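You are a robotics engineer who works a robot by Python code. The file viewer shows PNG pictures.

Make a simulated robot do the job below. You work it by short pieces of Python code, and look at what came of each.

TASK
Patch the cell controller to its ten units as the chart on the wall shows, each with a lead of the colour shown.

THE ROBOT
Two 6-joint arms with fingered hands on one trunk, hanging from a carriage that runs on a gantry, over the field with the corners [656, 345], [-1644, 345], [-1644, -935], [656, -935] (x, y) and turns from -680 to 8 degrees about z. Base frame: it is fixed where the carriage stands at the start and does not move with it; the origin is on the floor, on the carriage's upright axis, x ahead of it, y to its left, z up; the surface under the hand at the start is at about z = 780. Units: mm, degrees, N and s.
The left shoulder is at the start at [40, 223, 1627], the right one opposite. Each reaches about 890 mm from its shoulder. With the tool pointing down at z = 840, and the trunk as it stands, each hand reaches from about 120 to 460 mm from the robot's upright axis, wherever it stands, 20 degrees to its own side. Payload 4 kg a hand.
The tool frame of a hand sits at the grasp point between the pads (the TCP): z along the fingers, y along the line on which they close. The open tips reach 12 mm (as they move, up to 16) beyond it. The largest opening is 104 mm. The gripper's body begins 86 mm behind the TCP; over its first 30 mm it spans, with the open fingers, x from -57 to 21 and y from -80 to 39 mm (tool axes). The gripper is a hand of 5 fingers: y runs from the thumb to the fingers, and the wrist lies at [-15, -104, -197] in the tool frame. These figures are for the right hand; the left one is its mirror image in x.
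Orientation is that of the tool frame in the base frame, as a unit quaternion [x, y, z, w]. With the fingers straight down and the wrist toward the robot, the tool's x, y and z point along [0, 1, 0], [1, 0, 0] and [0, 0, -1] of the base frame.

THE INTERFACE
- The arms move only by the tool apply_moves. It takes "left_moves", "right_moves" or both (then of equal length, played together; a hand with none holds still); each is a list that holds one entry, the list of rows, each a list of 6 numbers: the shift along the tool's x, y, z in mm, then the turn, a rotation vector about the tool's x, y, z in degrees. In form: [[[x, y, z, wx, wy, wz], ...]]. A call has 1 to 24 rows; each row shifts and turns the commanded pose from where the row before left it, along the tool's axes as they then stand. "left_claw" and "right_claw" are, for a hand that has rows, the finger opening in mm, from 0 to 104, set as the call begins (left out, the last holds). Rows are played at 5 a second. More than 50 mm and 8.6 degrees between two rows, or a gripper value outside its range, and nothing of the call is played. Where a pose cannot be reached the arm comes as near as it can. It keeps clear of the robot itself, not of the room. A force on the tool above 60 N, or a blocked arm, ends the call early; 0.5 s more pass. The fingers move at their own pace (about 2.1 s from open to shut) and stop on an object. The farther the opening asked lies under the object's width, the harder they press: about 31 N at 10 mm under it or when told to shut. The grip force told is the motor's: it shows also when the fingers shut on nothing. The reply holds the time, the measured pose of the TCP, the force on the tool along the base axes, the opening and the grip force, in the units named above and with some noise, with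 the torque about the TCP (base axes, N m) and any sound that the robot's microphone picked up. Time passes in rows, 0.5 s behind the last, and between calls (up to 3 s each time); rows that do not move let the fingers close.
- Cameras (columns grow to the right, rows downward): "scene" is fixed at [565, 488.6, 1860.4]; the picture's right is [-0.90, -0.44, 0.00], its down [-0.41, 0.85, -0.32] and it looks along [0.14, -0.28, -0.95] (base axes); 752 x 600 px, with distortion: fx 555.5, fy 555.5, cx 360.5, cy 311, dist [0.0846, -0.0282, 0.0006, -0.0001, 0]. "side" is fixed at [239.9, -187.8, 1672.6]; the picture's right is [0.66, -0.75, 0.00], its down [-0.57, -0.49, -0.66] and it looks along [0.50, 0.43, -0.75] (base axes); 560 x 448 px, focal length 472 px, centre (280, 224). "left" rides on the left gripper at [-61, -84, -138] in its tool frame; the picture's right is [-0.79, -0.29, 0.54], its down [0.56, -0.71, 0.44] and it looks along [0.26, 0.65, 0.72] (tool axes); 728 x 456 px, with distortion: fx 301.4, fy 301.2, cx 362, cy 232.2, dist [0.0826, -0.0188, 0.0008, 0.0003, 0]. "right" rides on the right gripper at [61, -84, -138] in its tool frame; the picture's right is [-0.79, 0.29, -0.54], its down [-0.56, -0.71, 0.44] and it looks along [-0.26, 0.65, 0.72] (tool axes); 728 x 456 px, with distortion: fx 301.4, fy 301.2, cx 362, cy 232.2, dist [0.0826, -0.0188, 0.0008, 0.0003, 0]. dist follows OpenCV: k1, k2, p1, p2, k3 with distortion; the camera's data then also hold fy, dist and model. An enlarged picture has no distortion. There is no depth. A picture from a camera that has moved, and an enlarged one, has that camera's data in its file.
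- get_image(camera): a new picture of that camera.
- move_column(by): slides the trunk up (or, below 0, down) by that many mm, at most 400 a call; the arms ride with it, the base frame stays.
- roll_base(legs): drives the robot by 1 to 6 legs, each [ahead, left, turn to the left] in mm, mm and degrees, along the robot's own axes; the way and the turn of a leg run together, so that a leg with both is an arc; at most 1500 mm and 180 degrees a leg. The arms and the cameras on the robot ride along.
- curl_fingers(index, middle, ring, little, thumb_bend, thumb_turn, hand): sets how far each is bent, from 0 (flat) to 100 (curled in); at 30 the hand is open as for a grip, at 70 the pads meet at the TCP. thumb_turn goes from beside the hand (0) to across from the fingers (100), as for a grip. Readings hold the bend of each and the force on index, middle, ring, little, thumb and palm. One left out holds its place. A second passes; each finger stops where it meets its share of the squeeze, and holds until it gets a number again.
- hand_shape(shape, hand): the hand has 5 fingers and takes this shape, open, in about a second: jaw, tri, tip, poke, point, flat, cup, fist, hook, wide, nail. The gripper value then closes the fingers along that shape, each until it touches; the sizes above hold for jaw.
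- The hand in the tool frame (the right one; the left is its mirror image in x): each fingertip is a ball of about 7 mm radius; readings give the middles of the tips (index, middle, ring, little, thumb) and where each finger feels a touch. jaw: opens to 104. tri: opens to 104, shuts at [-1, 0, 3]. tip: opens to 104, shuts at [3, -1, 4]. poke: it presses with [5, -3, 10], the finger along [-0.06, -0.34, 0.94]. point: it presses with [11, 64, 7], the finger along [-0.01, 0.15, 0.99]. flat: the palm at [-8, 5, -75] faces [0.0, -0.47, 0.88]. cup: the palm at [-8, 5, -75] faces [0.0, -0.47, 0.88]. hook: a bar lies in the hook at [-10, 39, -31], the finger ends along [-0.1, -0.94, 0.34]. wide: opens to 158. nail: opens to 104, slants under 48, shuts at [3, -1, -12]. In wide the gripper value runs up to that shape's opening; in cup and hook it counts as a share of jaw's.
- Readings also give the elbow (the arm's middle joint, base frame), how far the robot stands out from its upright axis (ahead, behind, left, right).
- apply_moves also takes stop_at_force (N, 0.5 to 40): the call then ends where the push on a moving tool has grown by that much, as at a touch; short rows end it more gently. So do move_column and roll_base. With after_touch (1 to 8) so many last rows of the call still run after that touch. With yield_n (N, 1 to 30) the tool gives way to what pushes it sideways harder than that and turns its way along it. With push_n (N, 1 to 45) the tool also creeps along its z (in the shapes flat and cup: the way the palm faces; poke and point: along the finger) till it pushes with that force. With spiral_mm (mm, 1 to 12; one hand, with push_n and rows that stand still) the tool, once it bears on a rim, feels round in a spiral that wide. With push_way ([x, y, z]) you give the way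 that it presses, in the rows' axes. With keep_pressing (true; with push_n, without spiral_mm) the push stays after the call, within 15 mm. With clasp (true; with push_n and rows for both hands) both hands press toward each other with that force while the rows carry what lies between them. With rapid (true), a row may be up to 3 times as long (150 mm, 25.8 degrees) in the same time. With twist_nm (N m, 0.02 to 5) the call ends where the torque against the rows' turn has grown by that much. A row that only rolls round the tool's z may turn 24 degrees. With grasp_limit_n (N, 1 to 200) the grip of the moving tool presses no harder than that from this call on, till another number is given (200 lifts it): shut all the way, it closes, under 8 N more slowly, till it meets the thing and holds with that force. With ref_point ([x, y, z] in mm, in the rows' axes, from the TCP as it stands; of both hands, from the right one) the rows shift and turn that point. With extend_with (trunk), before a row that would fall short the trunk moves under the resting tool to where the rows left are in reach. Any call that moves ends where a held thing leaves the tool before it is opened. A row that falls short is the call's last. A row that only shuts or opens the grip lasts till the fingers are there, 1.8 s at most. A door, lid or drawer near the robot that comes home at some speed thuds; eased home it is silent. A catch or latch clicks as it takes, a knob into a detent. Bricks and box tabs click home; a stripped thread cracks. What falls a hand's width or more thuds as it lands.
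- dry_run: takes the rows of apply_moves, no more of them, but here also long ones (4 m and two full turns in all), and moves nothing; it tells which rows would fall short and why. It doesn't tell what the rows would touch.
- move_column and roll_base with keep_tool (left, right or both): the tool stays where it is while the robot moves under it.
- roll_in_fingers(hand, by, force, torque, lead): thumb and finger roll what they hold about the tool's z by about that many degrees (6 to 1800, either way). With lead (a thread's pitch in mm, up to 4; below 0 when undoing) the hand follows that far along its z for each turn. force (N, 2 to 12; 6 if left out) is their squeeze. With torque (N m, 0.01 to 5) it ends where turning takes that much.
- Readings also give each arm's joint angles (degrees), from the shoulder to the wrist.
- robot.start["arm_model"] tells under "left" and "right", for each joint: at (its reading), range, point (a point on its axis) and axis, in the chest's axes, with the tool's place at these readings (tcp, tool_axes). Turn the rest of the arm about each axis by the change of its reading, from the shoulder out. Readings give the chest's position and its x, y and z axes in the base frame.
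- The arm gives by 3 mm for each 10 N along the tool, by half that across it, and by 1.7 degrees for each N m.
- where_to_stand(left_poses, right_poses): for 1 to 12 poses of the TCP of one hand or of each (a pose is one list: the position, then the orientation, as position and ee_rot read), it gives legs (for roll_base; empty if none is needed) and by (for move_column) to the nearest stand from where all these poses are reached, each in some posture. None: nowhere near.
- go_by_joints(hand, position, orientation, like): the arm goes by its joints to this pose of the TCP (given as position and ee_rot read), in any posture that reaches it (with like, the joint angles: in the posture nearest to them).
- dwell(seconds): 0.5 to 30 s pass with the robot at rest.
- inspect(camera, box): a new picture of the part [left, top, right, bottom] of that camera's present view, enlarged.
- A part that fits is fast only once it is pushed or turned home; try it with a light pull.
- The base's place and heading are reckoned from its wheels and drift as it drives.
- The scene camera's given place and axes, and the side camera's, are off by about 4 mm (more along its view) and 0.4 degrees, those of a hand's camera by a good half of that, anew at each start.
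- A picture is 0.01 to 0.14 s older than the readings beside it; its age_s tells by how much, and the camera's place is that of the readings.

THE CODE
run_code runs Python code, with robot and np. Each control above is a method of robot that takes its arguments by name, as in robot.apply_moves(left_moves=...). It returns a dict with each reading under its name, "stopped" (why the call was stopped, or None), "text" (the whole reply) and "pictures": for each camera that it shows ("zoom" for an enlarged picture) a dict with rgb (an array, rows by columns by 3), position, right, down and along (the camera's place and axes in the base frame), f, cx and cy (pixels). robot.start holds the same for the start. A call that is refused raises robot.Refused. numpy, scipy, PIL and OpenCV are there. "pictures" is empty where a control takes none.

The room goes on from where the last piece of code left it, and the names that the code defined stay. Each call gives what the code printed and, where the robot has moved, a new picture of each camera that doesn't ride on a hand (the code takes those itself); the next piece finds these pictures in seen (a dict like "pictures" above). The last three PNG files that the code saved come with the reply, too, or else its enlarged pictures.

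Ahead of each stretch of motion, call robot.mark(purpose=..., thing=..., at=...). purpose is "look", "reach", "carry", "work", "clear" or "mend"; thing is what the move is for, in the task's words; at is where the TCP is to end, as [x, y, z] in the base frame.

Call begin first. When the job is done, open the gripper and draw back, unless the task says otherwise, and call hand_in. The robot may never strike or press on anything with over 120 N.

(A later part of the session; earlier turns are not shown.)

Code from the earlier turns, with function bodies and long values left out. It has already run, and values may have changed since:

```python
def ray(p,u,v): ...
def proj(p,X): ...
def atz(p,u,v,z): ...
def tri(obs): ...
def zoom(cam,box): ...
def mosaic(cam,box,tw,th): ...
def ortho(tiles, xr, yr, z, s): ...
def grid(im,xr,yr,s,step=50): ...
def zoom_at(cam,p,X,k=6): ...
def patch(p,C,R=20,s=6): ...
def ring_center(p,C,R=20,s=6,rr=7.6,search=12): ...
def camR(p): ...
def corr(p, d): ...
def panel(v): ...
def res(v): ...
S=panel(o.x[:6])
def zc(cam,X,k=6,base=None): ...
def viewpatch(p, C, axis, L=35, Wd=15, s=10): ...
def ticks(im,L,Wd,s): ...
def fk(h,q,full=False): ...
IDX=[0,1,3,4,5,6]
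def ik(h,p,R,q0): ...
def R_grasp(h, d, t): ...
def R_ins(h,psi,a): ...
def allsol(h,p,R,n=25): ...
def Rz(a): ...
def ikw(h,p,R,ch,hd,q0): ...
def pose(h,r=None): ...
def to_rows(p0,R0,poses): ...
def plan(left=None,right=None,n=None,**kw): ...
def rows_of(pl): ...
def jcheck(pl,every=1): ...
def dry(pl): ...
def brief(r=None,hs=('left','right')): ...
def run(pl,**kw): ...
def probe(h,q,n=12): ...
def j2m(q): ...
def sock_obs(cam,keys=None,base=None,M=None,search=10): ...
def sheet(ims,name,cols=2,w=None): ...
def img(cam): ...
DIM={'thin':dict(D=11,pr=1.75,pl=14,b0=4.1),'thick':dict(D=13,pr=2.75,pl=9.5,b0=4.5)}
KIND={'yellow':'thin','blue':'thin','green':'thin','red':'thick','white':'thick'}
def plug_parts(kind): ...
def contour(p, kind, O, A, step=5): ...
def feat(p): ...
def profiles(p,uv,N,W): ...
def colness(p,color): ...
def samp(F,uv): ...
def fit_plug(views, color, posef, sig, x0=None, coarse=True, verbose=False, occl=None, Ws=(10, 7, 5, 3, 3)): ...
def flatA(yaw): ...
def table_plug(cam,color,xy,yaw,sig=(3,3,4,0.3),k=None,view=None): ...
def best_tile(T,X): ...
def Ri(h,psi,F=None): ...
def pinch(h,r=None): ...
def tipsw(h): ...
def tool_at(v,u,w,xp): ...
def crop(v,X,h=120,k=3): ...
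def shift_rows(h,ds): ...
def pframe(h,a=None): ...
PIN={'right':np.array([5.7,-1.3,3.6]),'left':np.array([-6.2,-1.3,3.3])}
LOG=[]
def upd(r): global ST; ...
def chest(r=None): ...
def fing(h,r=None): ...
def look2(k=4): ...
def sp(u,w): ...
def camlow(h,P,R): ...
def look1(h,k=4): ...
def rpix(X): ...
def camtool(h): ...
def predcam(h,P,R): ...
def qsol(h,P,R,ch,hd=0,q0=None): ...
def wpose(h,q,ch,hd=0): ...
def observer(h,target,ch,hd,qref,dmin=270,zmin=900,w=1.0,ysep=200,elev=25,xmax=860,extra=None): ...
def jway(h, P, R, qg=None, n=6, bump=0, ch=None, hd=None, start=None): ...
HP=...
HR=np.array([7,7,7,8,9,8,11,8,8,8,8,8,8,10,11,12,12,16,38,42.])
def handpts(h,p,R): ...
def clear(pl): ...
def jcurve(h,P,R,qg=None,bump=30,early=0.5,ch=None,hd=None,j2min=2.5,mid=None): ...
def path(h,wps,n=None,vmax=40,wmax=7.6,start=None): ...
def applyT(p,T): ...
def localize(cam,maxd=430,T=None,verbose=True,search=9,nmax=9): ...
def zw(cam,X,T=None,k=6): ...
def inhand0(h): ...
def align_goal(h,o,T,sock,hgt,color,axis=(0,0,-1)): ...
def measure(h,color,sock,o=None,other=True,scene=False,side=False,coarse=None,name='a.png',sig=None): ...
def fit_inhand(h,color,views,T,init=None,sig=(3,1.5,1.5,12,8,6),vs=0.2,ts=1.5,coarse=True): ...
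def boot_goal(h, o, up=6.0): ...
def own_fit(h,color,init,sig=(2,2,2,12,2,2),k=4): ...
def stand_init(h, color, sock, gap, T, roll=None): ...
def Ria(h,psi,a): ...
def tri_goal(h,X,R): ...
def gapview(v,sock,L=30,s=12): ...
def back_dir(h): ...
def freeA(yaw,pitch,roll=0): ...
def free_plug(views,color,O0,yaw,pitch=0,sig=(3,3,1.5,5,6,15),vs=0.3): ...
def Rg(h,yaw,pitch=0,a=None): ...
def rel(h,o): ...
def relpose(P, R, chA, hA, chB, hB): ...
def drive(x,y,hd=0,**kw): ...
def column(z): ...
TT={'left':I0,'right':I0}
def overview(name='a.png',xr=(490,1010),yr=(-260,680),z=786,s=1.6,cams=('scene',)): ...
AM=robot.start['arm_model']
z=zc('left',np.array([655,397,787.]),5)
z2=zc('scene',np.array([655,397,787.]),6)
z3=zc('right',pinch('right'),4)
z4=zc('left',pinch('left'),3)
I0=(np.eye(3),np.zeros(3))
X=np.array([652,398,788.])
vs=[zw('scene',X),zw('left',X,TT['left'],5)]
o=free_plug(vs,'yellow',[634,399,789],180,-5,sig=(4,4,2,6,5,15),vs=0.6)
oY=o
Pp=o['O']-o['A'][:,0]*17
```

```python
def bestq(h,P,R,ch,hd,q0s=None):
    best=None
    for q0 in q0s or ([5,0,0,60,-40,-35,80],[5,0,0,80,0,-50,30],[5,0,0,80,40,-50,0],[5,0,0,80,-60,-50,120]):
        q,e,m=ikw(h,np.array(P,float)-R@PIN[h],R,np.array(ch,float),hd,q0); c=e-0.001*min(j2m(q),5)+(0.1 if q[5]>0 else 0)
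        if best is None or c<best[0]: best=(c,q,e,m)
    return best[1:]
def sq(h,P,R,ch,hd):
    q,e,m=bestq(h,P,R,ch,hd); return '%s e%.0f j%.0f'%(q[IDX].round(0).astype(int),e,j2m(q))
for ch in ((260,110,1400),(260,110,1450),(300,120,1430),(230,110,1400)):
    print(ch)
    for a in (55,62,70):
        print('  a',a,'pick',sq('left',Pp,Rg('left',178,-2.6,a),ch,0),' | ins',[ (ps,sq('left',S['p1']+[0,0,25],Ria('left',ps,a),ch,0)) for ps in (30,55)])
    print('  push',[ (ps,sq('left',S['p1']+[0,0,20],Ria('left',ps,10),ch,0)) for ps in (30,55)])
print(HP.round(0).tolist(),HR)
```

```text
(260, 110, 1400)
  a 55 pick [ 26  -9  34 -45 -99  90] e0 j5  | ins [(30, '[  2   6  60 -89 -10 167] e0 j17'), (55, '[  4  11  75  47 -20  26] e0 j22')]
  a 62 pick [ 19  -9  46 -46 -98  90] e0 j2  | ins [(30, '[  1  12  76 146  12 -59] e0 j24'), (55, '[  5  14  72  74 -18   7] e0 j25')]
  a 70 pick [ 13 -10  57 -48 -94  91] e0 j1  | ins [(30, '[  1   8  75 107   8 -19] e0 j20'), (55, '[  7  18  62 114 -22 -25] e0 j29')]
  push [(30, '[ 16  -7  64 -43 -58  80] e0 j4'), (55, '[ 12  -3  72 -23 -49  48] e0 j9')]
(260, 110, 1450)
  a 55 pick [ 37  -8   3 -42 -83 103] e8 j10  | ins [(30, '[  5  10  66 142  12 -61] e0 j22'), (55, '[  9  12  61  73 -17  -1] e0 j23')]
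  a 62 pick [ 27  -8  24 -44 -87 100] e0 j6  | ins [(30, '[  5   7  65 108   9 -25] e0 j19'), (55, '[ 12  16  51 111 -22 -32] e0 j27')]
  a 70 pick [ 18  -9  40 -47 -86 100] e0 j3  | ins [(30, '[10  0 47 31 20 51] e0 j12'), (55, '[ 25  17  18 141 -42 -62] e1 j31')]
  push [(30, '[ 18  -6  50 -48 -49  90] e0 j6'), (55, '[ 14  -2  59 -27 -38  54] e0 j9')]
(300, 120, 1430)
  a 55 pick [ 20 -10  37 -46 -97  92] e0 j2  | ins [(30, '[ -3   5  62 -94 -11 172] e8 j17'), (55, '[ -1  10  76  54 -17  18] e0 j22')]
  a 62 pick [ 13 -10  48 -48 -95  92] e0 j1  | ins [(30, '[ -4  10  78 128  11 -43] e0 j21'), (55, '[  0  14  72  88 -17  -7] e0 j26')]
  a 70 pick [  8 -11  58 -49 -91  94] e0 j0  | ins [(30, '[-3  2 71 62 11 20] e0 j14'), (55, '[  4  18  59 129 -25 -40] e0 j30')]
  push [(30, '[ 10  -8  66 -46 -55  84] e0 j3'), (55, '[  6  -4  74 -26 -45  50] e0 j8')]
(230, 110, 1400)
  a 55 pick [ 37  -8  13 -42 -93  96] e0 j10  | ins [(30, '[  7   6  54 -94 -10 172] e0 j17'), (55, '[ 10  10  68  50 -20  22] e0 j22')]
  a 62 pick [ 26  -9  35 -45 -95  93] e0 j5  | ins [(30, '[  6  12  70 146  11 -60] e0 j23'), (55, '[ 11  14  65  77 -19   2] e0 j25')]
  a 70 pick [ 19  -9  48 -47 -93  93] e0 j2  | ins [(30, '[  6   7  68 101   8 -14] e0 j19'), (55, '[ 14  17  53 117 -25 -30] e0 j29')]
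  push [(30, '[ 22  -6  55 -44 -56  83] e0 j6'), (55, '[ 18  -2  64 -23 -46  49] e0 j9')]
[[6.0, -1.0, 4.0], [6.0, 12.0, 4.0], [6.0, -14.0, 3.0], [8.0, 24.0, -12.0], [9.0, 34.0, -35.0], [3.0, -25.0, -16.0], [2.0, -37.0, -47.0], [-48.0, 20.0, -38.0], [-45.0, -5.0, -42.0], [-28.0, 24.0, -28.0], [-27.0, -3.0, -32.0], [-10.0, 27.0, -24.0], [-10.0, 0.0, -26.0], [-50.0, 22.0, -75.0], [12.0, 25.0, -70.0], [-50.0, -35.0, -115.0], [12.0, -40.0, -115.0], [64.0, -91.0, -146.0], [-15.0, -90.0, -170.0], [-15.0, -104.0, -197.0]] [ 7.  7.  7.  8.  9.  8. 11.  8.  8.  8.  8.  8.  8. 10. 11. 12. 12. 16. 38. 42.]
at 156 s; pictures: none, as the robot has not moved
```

```python
for ch in ((270,112,1392),(280,112,1392),(290,112,1392)):
  for a in (50,55):
    print(ch,'a',a,'pick',sq('left',Pp,Rg('left',178,-2.6,a),ch,0),sq('left',Pp+[0,0,40],Rg('left',178,-2.6,a),ch,0),' | ins',[ (ps,sq('left',S['p1']+[0,0,25],Ria('left',ps,a),ch,0)) for ps in (50,65)])
robot.mark(purpose='mend',thing='yellow lead, loose plug',at=[707,333,910])
r=drive(280,112,0); brief(r); TT={'left':I0,'right':I0}
```

```text
(270, 112, 1392) a 50 pick [  27   -9   31  -44 -102   88] e0 j5 [  23  -10   46  -48 -110   80] e0 j3  | ins [(50, '[  1   6  79  18 -21  49] e0 j18'), (65, '[  5  14  78  53 -31  17] e0 j26')]
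(270, 112, 1392) a 55 pick [  22   -9   41  -46 -102   87] e0 j3 [  19  -10   53  -49 -108   80] e0 j2  | ins [(50, '[  1   8  78  29 -17  43] e0 j19'), (65, '[  5  16  75  66 -29   9] e0 j28')]
(280, 112, 1392) a 50 pick [  24   -9   36  -45 -104   86] e0 j4 [  20  -10   49  -48 -110   79] e0 j2  | ins [(50, '[ -1   7  81  18 -21  50] e0 j18'), (65, '[  3  15  80  52 -30  18] e0 j26')]
(280, 112, 1392) a 55 pick [  20  -10   45  -46 -103   86] e0 j2 [  17  -10   56  -49 -109   79] e0 j1  | ins [(50, '[ -1   8  80  29 -17  43] e0 j20'), (65, '[  3  16  78  65 -29  10] e0 j28')]
(290, 112, 1392) a 50 pick [  22   -9   40  -46 -105   85] e0 j3 [  18  -10   52  -49 -111   78] e0 j2  | ins [(50, '[ -2   7  83  17 -21  50] e0 j18'), (65, '[  1  15  82  52 -30  18] e0 j27')]
(290, 112, 1392) a 55 pick [  18  -10   48  -47 -103   85] e0 j2 [  15  -10   59  -50 -109   79] e0 j1  | ins [(50, '[ -3   8  82  28 -17  44] e0 j20'), (65, '[  1  17  80  65 -28  11] e0 j28')]
t 158.5 stopped: None base [279.6, 116.3, -0.1] chest z 1391.8 {}
  left [710.0, 334.2, 909.7] F [-0.4, 0.4, 0.0] w 27.7 grip 0.1 tips [-6.8, 20.8, 4.2] [0.0, -21.6, 2.7] ff [0.0, 0.1, 0.0, 0.1, 0.0, 0.0] q [-17.  -6. 116.   0. -50.  33.]
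  right [744.1, 84.0, 889.7] F [0.5, -0.3, 0.4] w 0.1 grip 0.1 tips [6.1, 1.2, 1.7] [4.6, -12.0, 4.2] ff [0.0, 0.0, 0.0, 0.0, 0.0, 0.1] q [ -1.  -9.  96.  44. -63.  -3.]
at 159 s; pictures: scene, side
```

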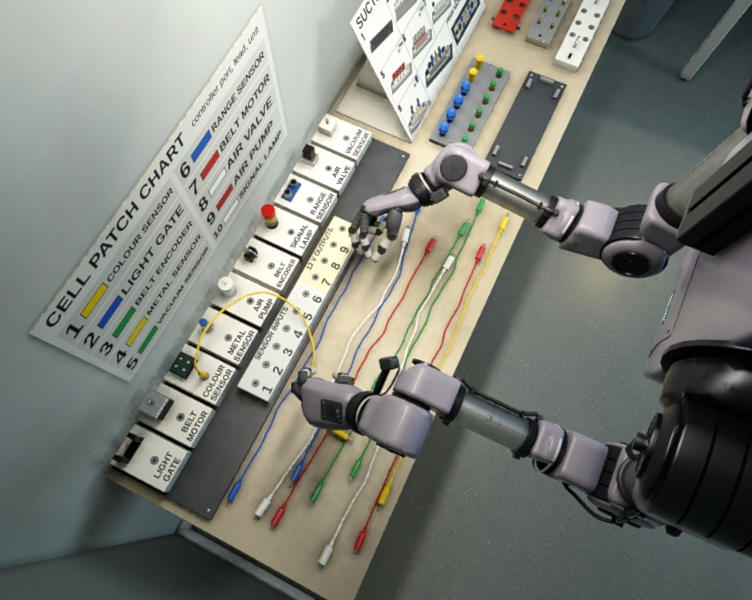

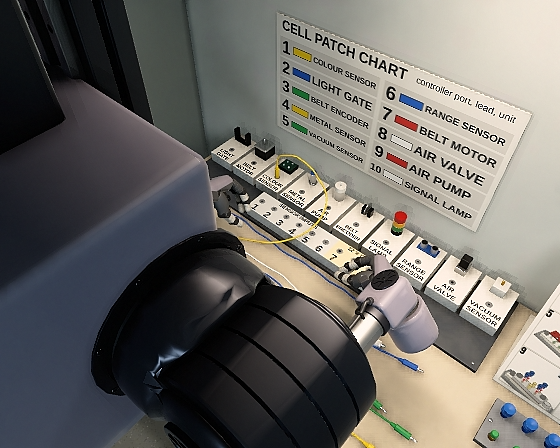

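```python
print(chest())
for h in ('left','right'): TT[h]=localize(h,T=I0) or I0
def odo(h,X): T=TT[h]; return T[0].T@(np.array(X,float)-T[1])
Rp=Rg('left',178,-2.6,53); Pg=odo('left',Pp)+[0,0,22]
ch,hd=chest(); print(sq('left',Pg,Rp,ch,hd))
w=jcurve('left',Pg,Rp,bump=15,early=1.0,j2min=1.5); pl=plan(left=w); dry(pl); clear(pl)
print(np.array([a[0] for a in w[::3]]).round(0))
```

```text
(array([ 279.9,  116.6, 1391.8]), -0.06875490241335828)
left 29 marks, residual med 0.04 max 0.08 panel-odom at pinch [ 0.99 -0.9   0.97] rot [-0.01  0.13 -0.02]
right 19 marks, residual med 0.06 max 0.13 panel-odom at pinch [1.15 2.56 0.4 ] rot [ 0.09  0.01 -0.07]
[  19  -10   48  -48 -107   82] e0 j2
  left 14 rows; end q [  19.  -10.   48.  -48. -107.   82.] margin 8 err 0.0 min|q6| 54 max step 11
  dry: every row is in reach
left fingertips at the last pose, as now bent (base frame): [[650.0, 422.0, 810.0], [637.0, 423.0, 822.0], [661.0, 392.0, 877.0], [652.0, 389.0, 891.0], [643.0, 381.0, 814.0]]
  left lowest 803 lowest over panel 870 max x 799 y 245..462
[[709. 331. 908.]
 [702. 345. 901.]
 [694. 359. 893.]
 [686. 373. 883.]
 [678. 385. 871.]
 [670. 395. 857.]
 [662. 401. 840.]
 [654. 403. 823.]]
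at 159 s; pictures: scene, side, 968_zoom.png, 969_zoom.png, 970_zoom.png
```

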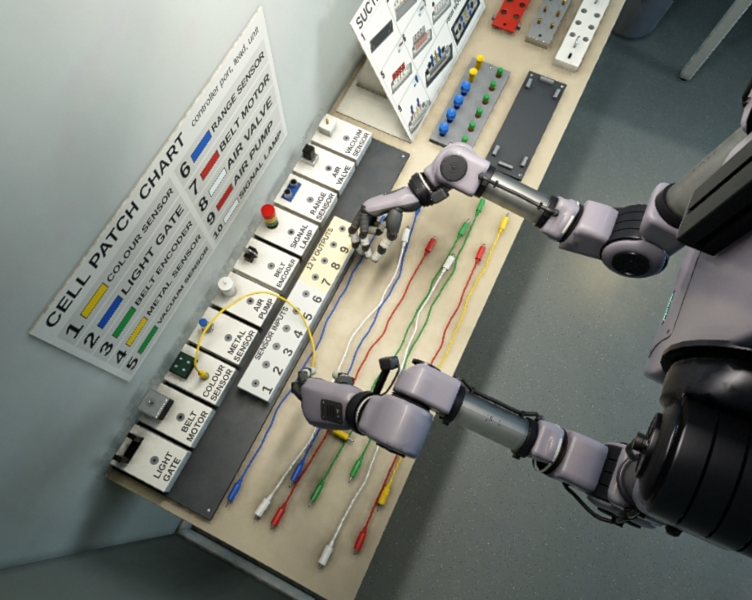

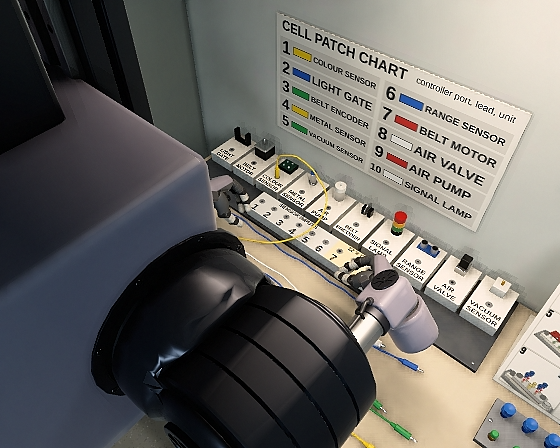

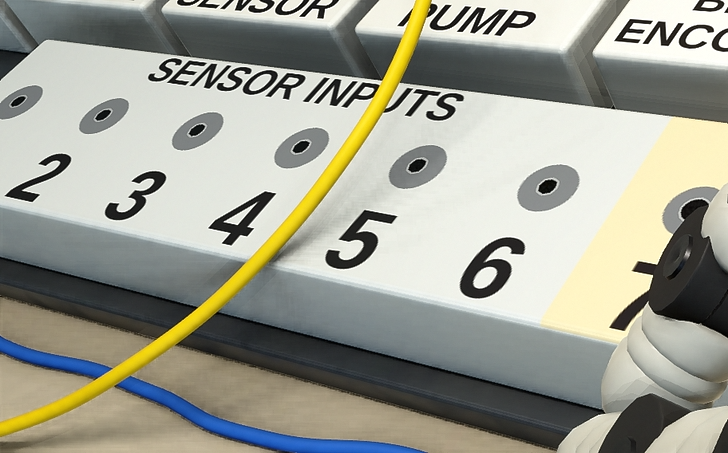

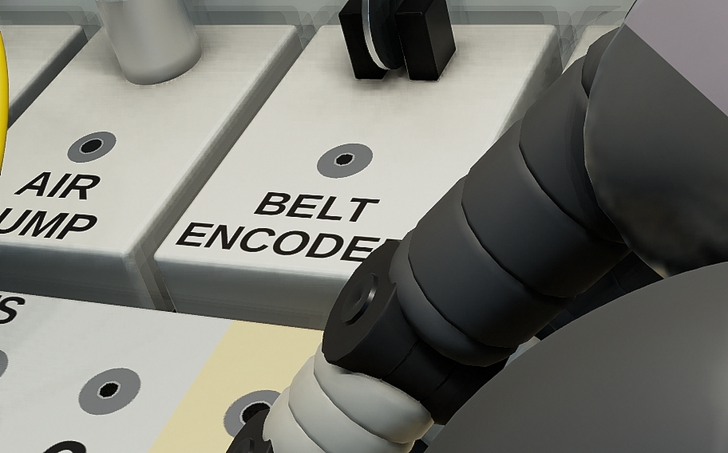

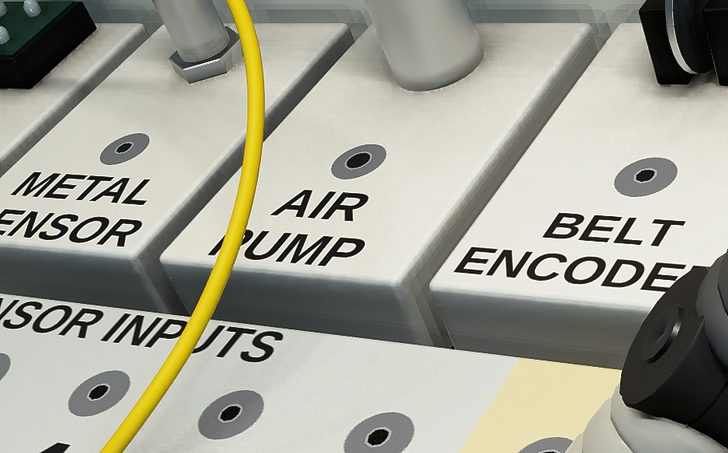

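```python
robot.mark(purpose='reach',thing='yellow lead, loose plug',at=[float(v) for v in odo('left',Pp)])
r=run(pl,left_claw=21); 
r=upd(robot.curl_fingers(hand='left',thumb_turn=95)); fing('left'); print(pinch('left'),Pg)
X=Pp
TT['right']=localize('right',T=TT['right']) or TT['right']
vs=[zw('left',X,TT['left'],4),zw('right',X,TT['right'],6),zw('scene',X)]
print([v is None for v in vs])
sheet(vs,'a.png',3,w=520)
```

```text
left bend [61.0, 62.0, 95.0, 96.0, 62.0, 97.0] tips [-6.3, 17.9, 4.0] [-6.2, -18.5, 2.9] ff 0.0 0.1 w 21.9 grip 0.1 F [0.0, 1.2, -0.1] touch [] tipsw [[649.0, 418.2, 809.9], [647.5, 381.9, 809.7]] 
[648.22 399.04 809.88] [649.2  400.41 810.58]
right 19 marks, residual med 0.05 max 0.13 panel-odom at pinch [1.18 2.35 0.47] rot [ 0.09  0.02 -0.08]
[False, False, False]
at 163 s; pictures: scene, side, a.png
```

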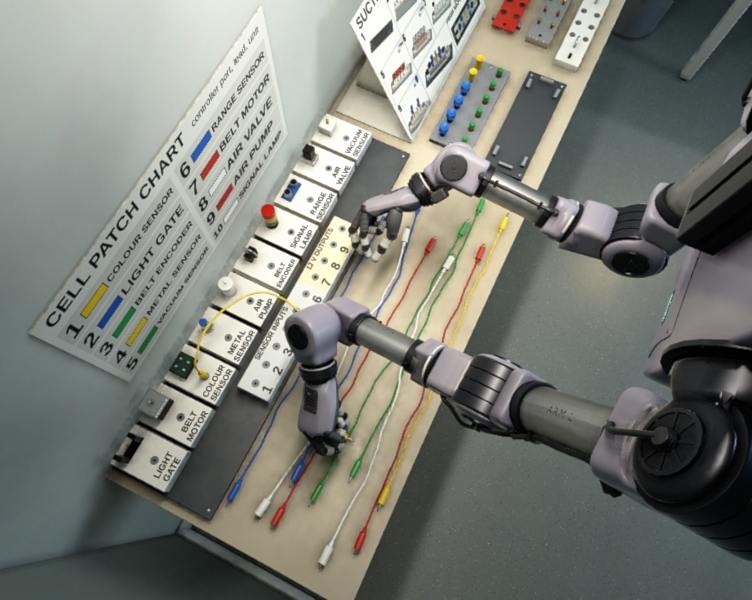

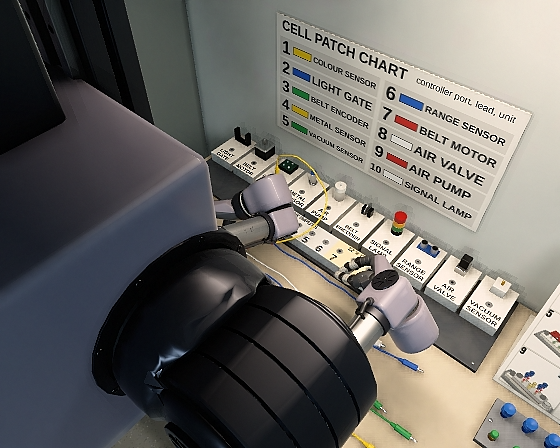

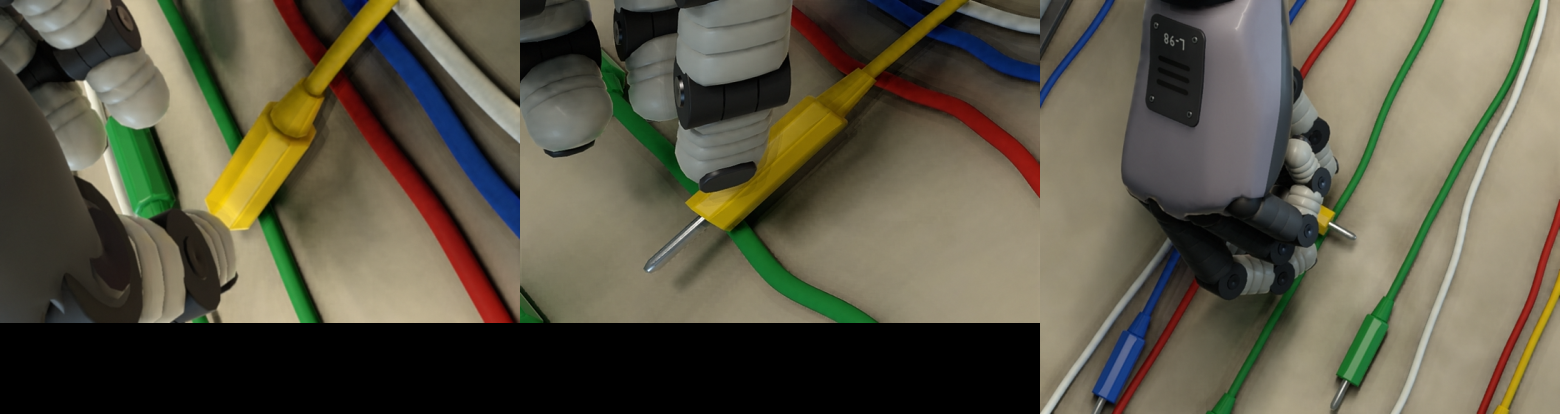

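```python
o1=free_plug([vs[1],zw('scene',X)],'yellow',oY['O'],178,-2.6,sig=(2,2,1.5,2,3,10),vs=0.3)
o2=free_plug([vs[0],vs[1]],'yellow',o1['O'],o1['yaw'],o1['pitch'],sig=(3,3,0.8,2,1.5,10),vs=1.5)
o3=free_plug([vs[0]],'yellow',o1['O'],o1['yaw'],o1['pitch'],sig=(3,3,1.5,2,1.5,10),vs=1.5)
sheet(o1['ov']+o2['ov'],'b.png',4)
for o in (o1,o2,o3): print(odo('left',o['O']-o['A'][:,0]*17))
```

```text
yellow front [634.21 399.78 791.38] yaw 177.1 pitch -2.3 roll 2.0 sd [0.07 0.33 0.2  0.86 0.51 2.71] [(152, 226), (16, 94)]
yellow front [633.88 400.38 790.79] yaw 176.8 pitch -2.0 roll 0.9 sd [0.51 0.36 0.36 0.35 0.29 1.09] [(96, 146), (131, 223)]
yellow front [633.11 401.03 790.06] yaw 176.8 pitch -1.8 roll -1.1 sd [0.83 0.55 0.56 0.51 0.57 1.56] [(96, 144)]
[650.43 399.82 789.6 ]
[650.09 400.33 789.1 ]
[649.33 400.99 788.42]
at 163 s; pictures: b.png
```

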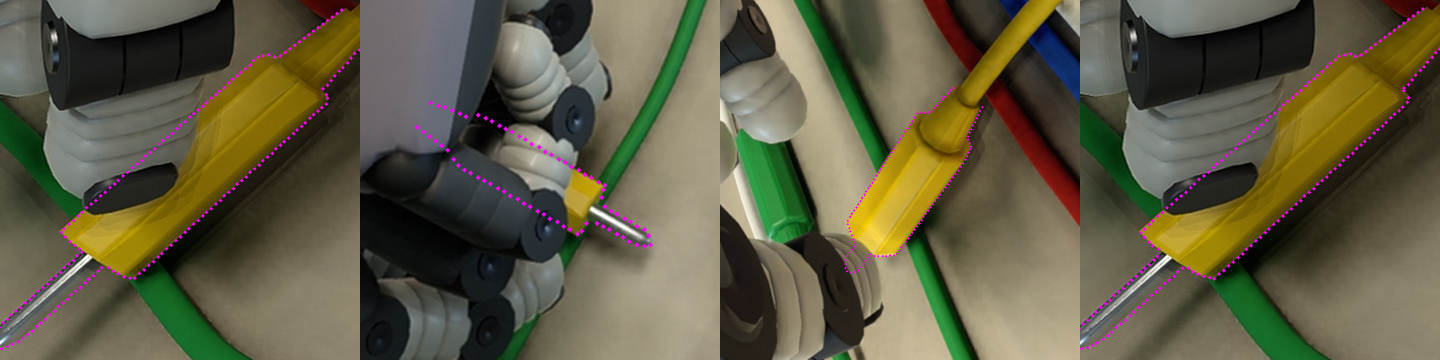

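```python
Rp=Rg('left',177,-2,53); Pt=np.array([650.5,400.5,788.8])
pl=plan(left=[(Pt+[0,0,8],Rp),(Pt,Rp)],n=4); r=run(pl,stop_at_force=2.5); fing('left'); print(pinch('left'))
look=lambda: sheet([zw('left',pinch('left'),TT['left'],4),zw('right',pinch('left'),TT['right'],6)],'a.png',2)
look()
```

```text
left bend [61.0, 62.0, 95.0, 96.0, 62.0, 97.0] tips [-6.3, 17.9, 4.0] [-6.2, -18.5, 2.9] ff 0.1 0.9 w 21.9 grip 0.6 F [0.4, -0.3, 0.4] touch [[-9.7, -21.6, 12.8]] tipsw [[650.0, 419.0, 789.6], [648.1, 382.7, 789.7]] 
[649.03 399.86 789.8 ]
at 164 s; pictures: scene, side, a.png
```

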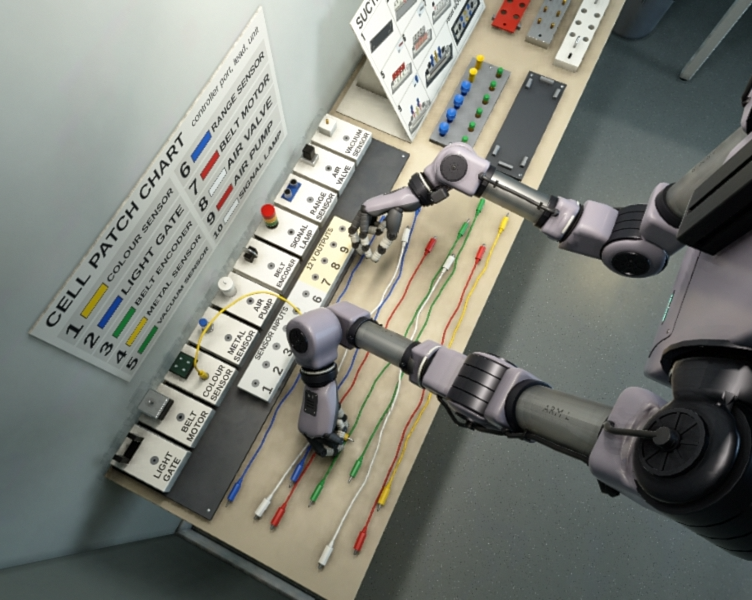

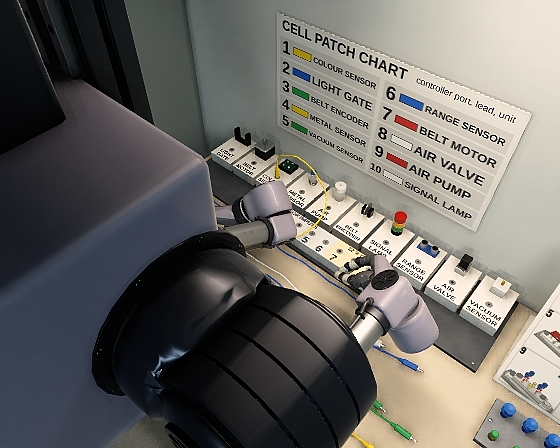

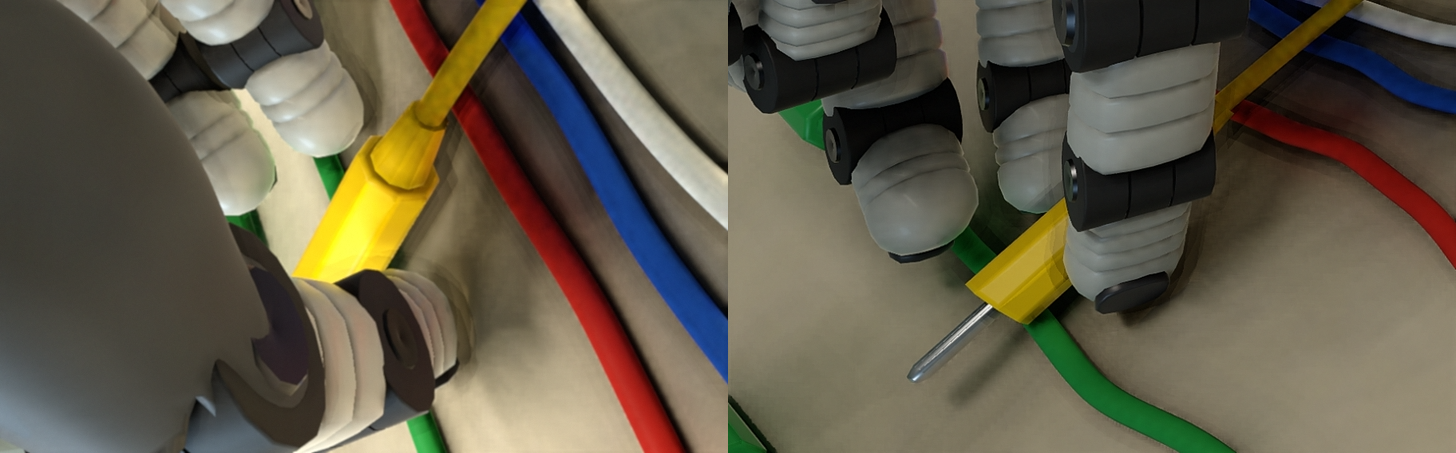

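```python
r=upd(robot.curl_fingers(hand='left',index=71.5,thumb_bend=69)); fing('left')
def loc_of(h,O,A,T):
    p,R=pose(h); p=T[0]@p+T[1]; R=T[0]@R; return R.T@(O-p),R.T@A
def see_inhand(h,color,init,other=True,scene=False,side=False,sig=(2,1.5,1.5,10,5,4),name='a.png',ts=1.5):
    oh='right' if h=='left' else 'left'; T=TT[h]; p,R=pose(h); Pw=T[0]@(p+R@(init[0]-init[1][:,0]*14))+T[1]
    vs=[zw(h,Pw,T,4)]
    if other:
        v=zw(oh,Pw,TT[oh],6)
        if v is not None: vs.append(v)
    if scene: vs.append(zw('scene',Pw))
    if side: vs.append(zw('side',Pw))
    o=fit_inhand(h,color,vs,T,init=init,sig=sig,ts=ts); o['views']=vs; rel(h,o); sheet(o['ov'],name,4); return o
oh=see_inhand('left','yellow',loc_of('left',o2['O'],o2['A'],TT['left']))
```

```text
left bend [68.0, 62.0, 95.0, 96.0, 70.0, 98.0] tips [-6.3, 8.6, 3.6] [-5.8, -13.4, 5.8] ff 5.1 7.9 w 6.5 grip 6.8 F [-1.0, 0.7, 3.4] touch [[-6.8, 4.2, 4.4], [-7.0, -10.6, 7.7]] tipsw [[649.4, 410.1, 789.9], [646.1, 388.4, 788.0]] 
left x [ 0.27 -0.98  1.    4.85 -2.45 -3.29 -0.39 -0.98  0.24] sd [0.81 0.63 0.56 1.72 0.5  0.75 0.74 1.18 0.72] [(42, 142), (89, 225)] 
   tip [619.56 402.98 793.8 ] dir [-0.99  0.11  0.08] tilt 94.4 in tool: O [ 6.99  0.64 12.35] d [0.82 0.05 0.57]
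   pinch 15.2 behind the front; axis - pinch (base) [0.36 2.29 1.25]
at 165 s; pictures: scene, side, a.png
```

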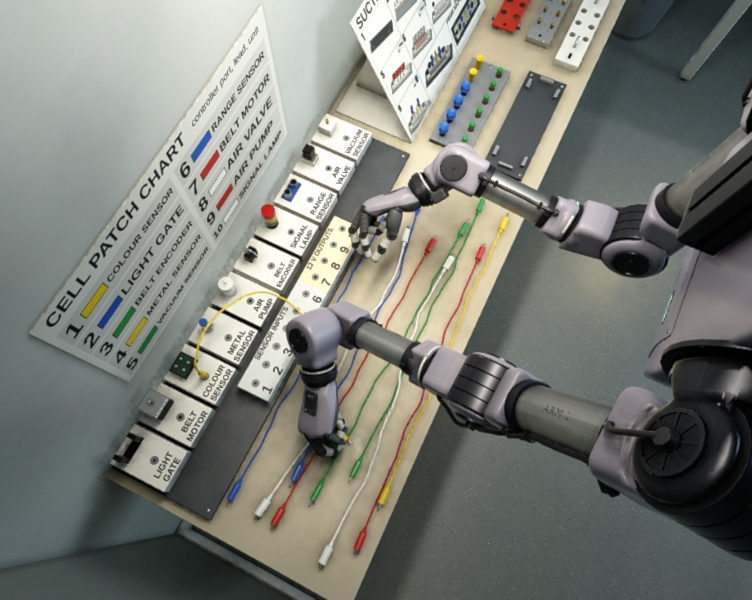

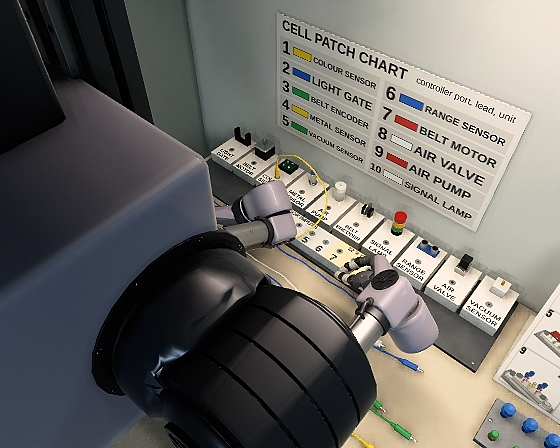

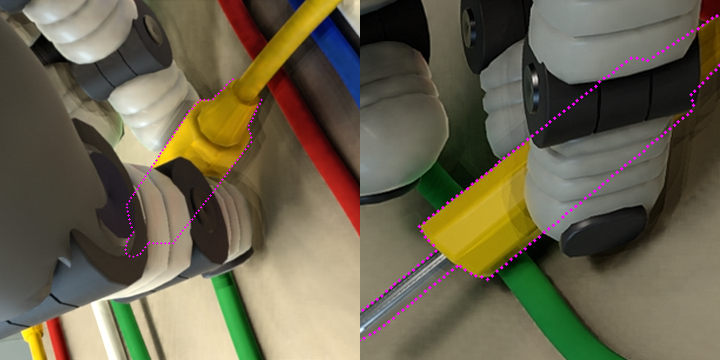

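```python
robot.mark(purpose='carry',thing='yellow lead plug to port 1',at=[832,389,860])
r=upd(robot.apply_moves(left_moves=shift_rows('left',[[0,0,5],[0,0,10]]))); fing('left')
oh=see_inhand('left','yellow',oh['loc'])
```

```text
left bend [68.0, 62.0, 95.0, 96.0, 70.0, 96.0] tips [-6.3, 8.6, 3.6] [-7.4, -13.1, 4.4] ff 4.9 4.9 w 6.6 grip 4.7 F [-0.2, 0.3, -0.5] touch [[-6.7, 4.3, 4.2], [-8.0, -6.9, 3.5]] tipsw [[650.1, 410.7, 805.6], [649.0, 389.1, 803.8]] 
left x [-0.34  0.45 -1.71 -9.76  3.66  6.31 -0.27 -0.4  -0.4 ] sd [0.76 0.6  0.51 1.73 0.36 0.66 0.68 1.22 0.7 ] [(43, 148), (102, 233)] 
   tip [620.26 399.93 805.55] dir [-1.   -0.    0.02] tilt 91.4 in tool: O [ 5.27 -2.03 14.19] d [ 0.79 -0.07  0.61]
   pinch 15.8 behind the front; axis - pinch (base) [-0.02  1.36 -0.57]
at 166 s; pictures: scene, side, a.png
```

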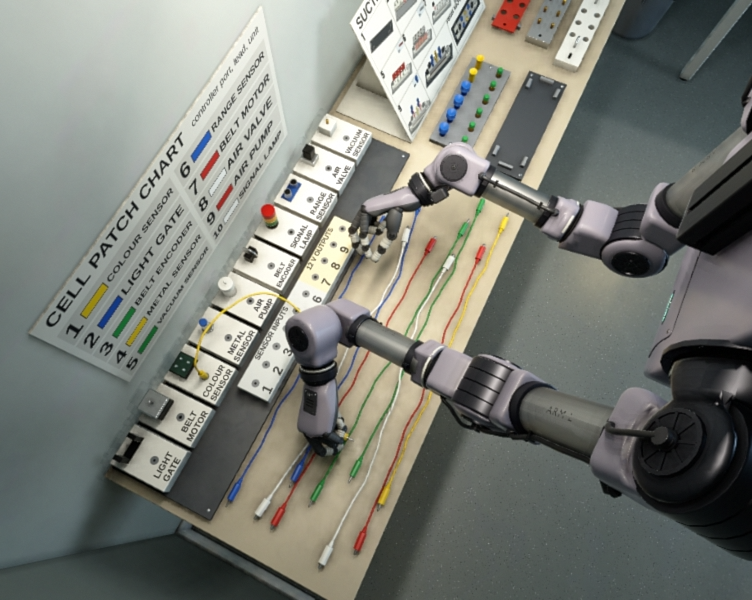

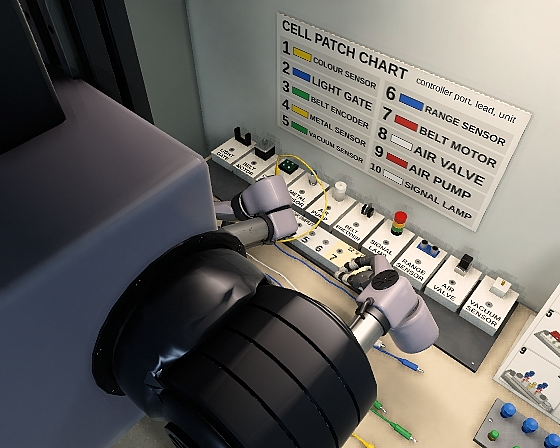

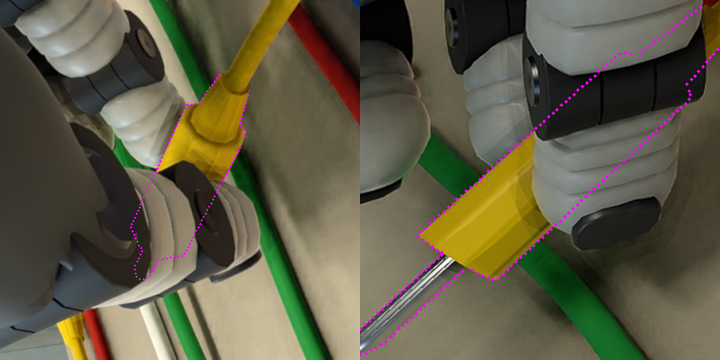

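```python
r=upd(robot.curl_fingers(hand='left',index=73,thumb_bend=70)); fing('left')
oh=see_inhand('left','yellow',oh['loc'],sig=(1,1.5,1,6,3,3))
def ins_pose(h,o,sock,psi,hgt,color,T=None):
    # tool orientation with the held plug upright and the pinch line at psi; pinch point with the pin tip hgt over the socket
    T=T or TT[h]; O,A=o['loc']; d=A[:,0]; y=np.array([0,1.,0]); y=y-d*(y@d); y/=np.linalg.norm(y)
    R=T[0].T@Ri(h,psi,np.stack([d,y,np.cross(d,y)],1)); tip=O+d*DIM[KIND[color]]['pl']
    return T[0].T@(S[sock]+[0,0,hgt]-T[1])-R@tip+R@PIN[h],R
Pi,Rin=ins_pose('left',oh,'p1',62,14,'yellow'); ch,hd=chest(); qg,_,_=bestq('left',Pi,Rin,ch,hd); print(Pi,qg.round(0))
w=jcurve('left',Pi,Rin,qg,bump=48,early=0.9,j2min=1.5); pl=plan(left=w,n=22); dry(pl); clear(pl)
O,A=oh['loc']; print(np.array([np.r_[p+R@(O+A[:,0]*14),R@A[:,0]*10] for p,R in pl['left'][::2]]).round(0))
```

```text
left bend [64.0, 62.0, 95.0, 96.0, 74.0, 100.0] tips [-7.6, 14.4, 4.9] [-5.1, -6.7, 1.8] ff 11.5 11.3 w 5.5 grip 10.9 F [-0.6, -0.4, -0.6] touch [[-6.7, 8.5, 4.2], [-5.8, -2.6, 3.3]] tipsw [[650.8, 416.5, 803.8], [649.4, 395.4, 807.3]] 
left x [-0.75 -5.01  1.8  11.96 -5.86 -6.66 -1.11  0.04 -0.6 ] sd [0.59 0.55 0.52 1.97 0.51 0.68 0.57 1.23 0.7 ] [(46, 147), (75, 236)] 
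   tip [620.76 408.57 810.81] dir [-0.98  0.11  0.13] tilt 97.7 in tool: O [ 7.28  4.82 10.85] d [0.85 0.04 0.53]
   pinch 15.6 behind the front; axis - pinch (base) [0.14 0.32 0.78]
[827.21 387.11 864.96] [  1.  17.   0.  82.  62. -30.  19.]
  left 22 rows; end q [  1.  17.  82.  62. -30.  19.] margin 10 err 0.0 min|q6| 30 max step 10
  dry: every row is in reach
left fingertips at the last pose, as now bent (base frame): [[842.0, 392.0, 864.0], [841.0, 403.0, 850.0], [791.0, 444.0, 868.0], [782.0, 454.0, 858.0], [823.0, 386.0, 864.0]]
  left lowest 800 lowest over panel 832 max x 853 y 251..543
[[622. 411. 811. -10.   1.   1.]
 [629. 416. 815. -10.   1.  -1.]
 [640. 421. 822. -10.   1.  -3.]
 [654. 421. 830.  -9.   2.  -4.]
 [670. 415. 839.  -8.   2.  -6.]
 [688. 404. 847.  -7.   2.  -7.]
 [708. 388. 853.  -6.   3.  -8.]
 [730. 369. 857.  -4.   3.  -9.]
 [755. 352. 857.  -3.   2.  -9.]
 [788. 346. 851.  -2.   1. -10.]
 [824. 378. 838.  -0.   0. -10.]]
at 167 s; pictures: scene, side, a.png
```

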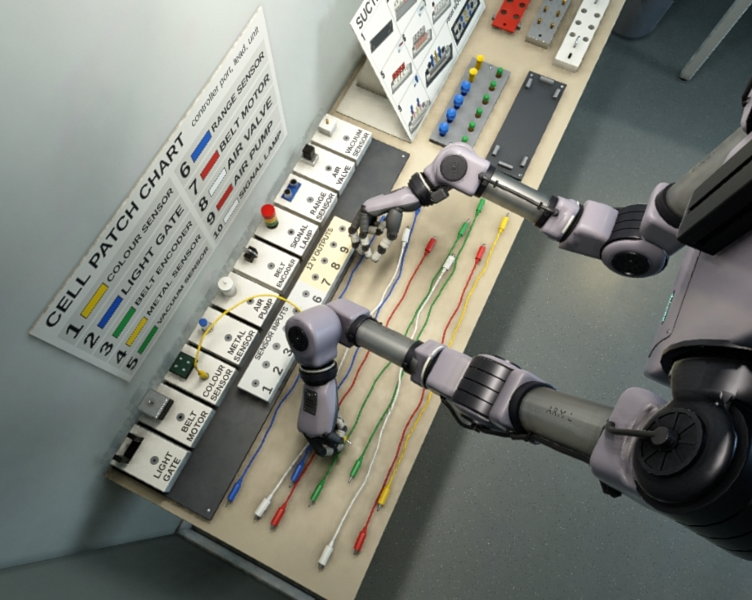

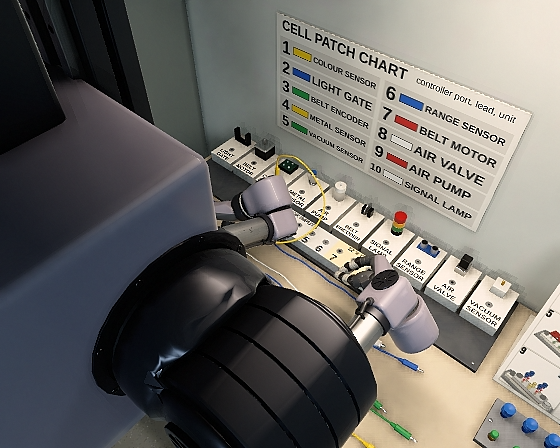

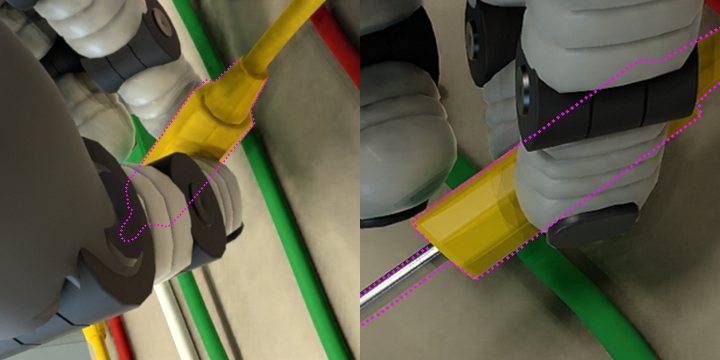

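```python
r=run(pl); fing('left')
def at_socket(h,color,sock,o,other=True,scene=False,side=False,sig=(1.5,1.5,1.5,10,6,4),name='a.png'):
    oh_='right' if h=='left' else 'left'
    TT[h]=localize(h,T=TT[h]) or TT[h]
    if other: TT[oh_]=localize(oh_,T=TT[oh_]) or TT[oh_]
    T=TT[h]; p,R=pose(h); O,A=o['loc']; Pw=T[0]@(p+R@(O-A[:,0]*8))+T[1]; vs=[zw(h,Pw,T,4)]
    if other:
        v=zw(oh_,Pw,TT[oh_],6)
        if v is not None: vs.append(v)
    if scene: vs.append(zw('scene',Pw))
    if side: vs.append(zw('side',Pw))
    o2=fit_inhand(h,color,vs,T,init=o['loc'],sig=sig,ts=0.7); o2['views']=vs; rel(h,o2)
    print('   tip - socket',o2['tip']-S[sock]); sheet(o2['ov'],name,4); return o2
oh=at_socket('left','yellow','p1',oh,side=True)
sheet(oh['views'],'b.png',3,w=500)
```

```text
left bend [64.0, 62.0, 95.0, 96.0, 74.0, 99.0] tips [-7.6, 14.4, 4.9] [-5.3, -5.8, 1.6] ff 11.4 11.4 w 5.4 grip 11.8 F [0.2, -0.3, -0.3] touch [[-6.0, 9.8, 4.4], [-6.2, -0.5, 3.5]] tipsw [[842.5, 392.4, 863.6], [822.7, 386.6, 864.1]] 
left 21 marks, residual med 0.03 max 0.08 panel-odom at pinch [ 0.3  -0.84  1.57] rot [-0.12  0.02 -0.2 ]
right 18 marks, residual med 0.05 max 0.14 panel-odom at pinch [1.38 2.44 0.6 ] rot [ 0.07  0.01 -0.1 ]
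left x [ 0.91 -1.03 -0.94  5.02 -3.94  3.78  0.3  -0.3  -0.08] sd [0.42 0.39 0.3  1.59 0.21 0.22 0.48 0.45 0.44] [(46, 156), (78, 136), (33, 53)] 
   tip [831.49 389.77 834.84] dir [-0.08  0.04 -1.  ] tilt 5.3 in tool: O [ 8.12  4.8  11.08] d [ 0.89 -0.01  0.46]
   pinch 16.5 behind the front; axis - pinch (base) [ 0.79  0.07 -0.06]
   tip - socket [-1.18  0.45 12.87]
at 172 s; pictures: scene, side, a.png, b.png
```

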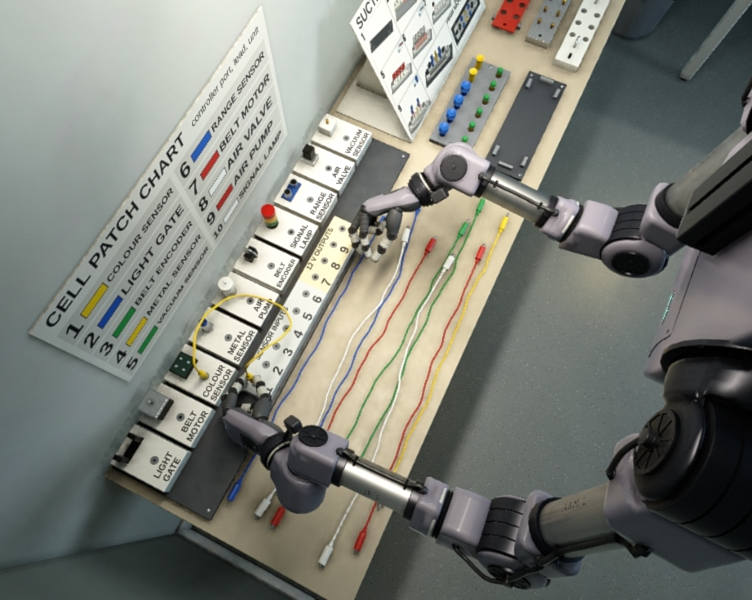

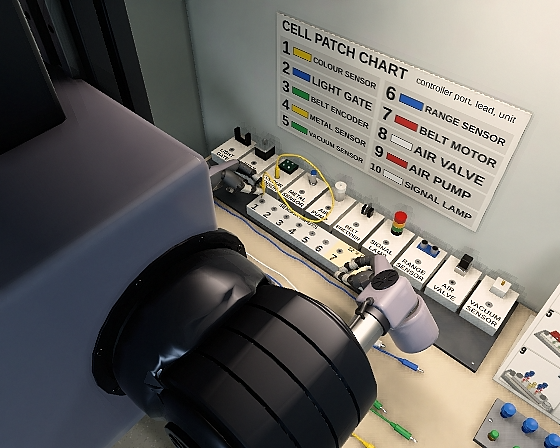

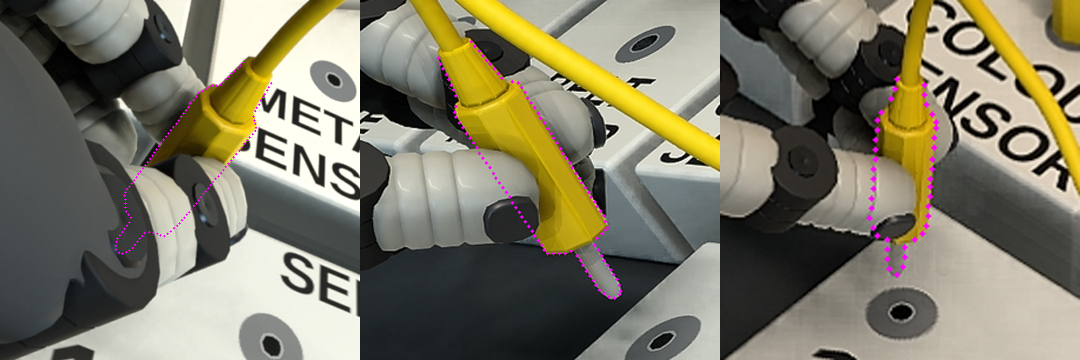

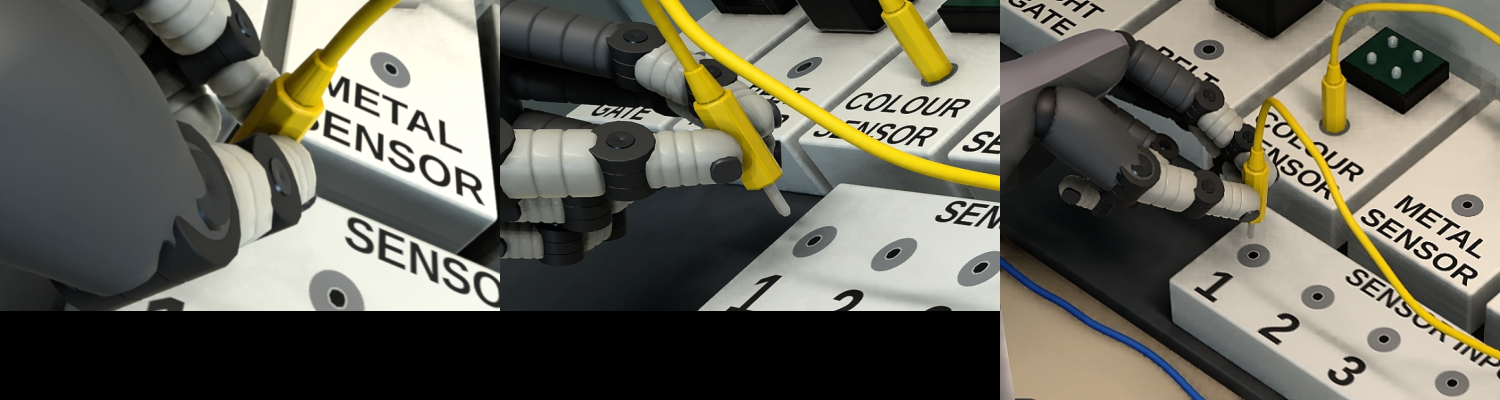

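```python
P_,R_=align_goal('left',oh,oh['T'],'p1',2.5,'yellow'); pl=plan(left=[(P_,R_)],n=3); r=run(pl); fing('left'); print(pinch('left')-P_)
oh=at_socket('left','yellow','p1',oh,side=True,sig=(1,1,1,5,3,2))
```

```text
left bend [64.0, 62.0, 95.0, 96.0, 74.0, 99.0] tips [-7.6, 14.4, 4.9] [-5.3, -5.8, 1.6] ff 11.4 11.4 w 5.4 grip 11.9 F [0.2, 0.3, -0.4] touch [[-6.9, 9.9, 4.2], [-5.9, -0.5, 2.9]] tipsw [[843.4, 392.6, 853.4], [823.7, 386.8, 852.6]] 
[ 2.32 -0.76 -0.54]
left 21 marks, residual med 0.04 max 0.09 panel-odom at pinch [-0.12 -1.06  2.28] rot [-0.08  0.08 -0.08]
right 16 marks, residual med 0.06 max 0.13 panel-odom at pinch [1.26 2.53 0.56] rot [ 0.07  0.02 -0.1 ]
left x [ 0.27  0.51 -0.03  2.36 -0.05 -0.13 -0.07  0.18 -0.04] sd [0.33 0.4  0.26 2.24 0.21 0.22 0.47 0.46 0.4 ] [(49, 154), (63, 133), (34, 51)] 
   tip [833.63 388.87 824.41] dir [-0.    0.01 -1.  ] tilt 0.3 in tool: O [ 8.4   4.34 11.11] d [ 0.89 -0.01  0.46]
   pinch 16.8 behind the front; axis - pinch (base) [ 0.31 -0.08 -0.  ]
   tip - socket [ 0.96 -0.45  2.43]
at 173 s; pictures: scene, side, a.png
```

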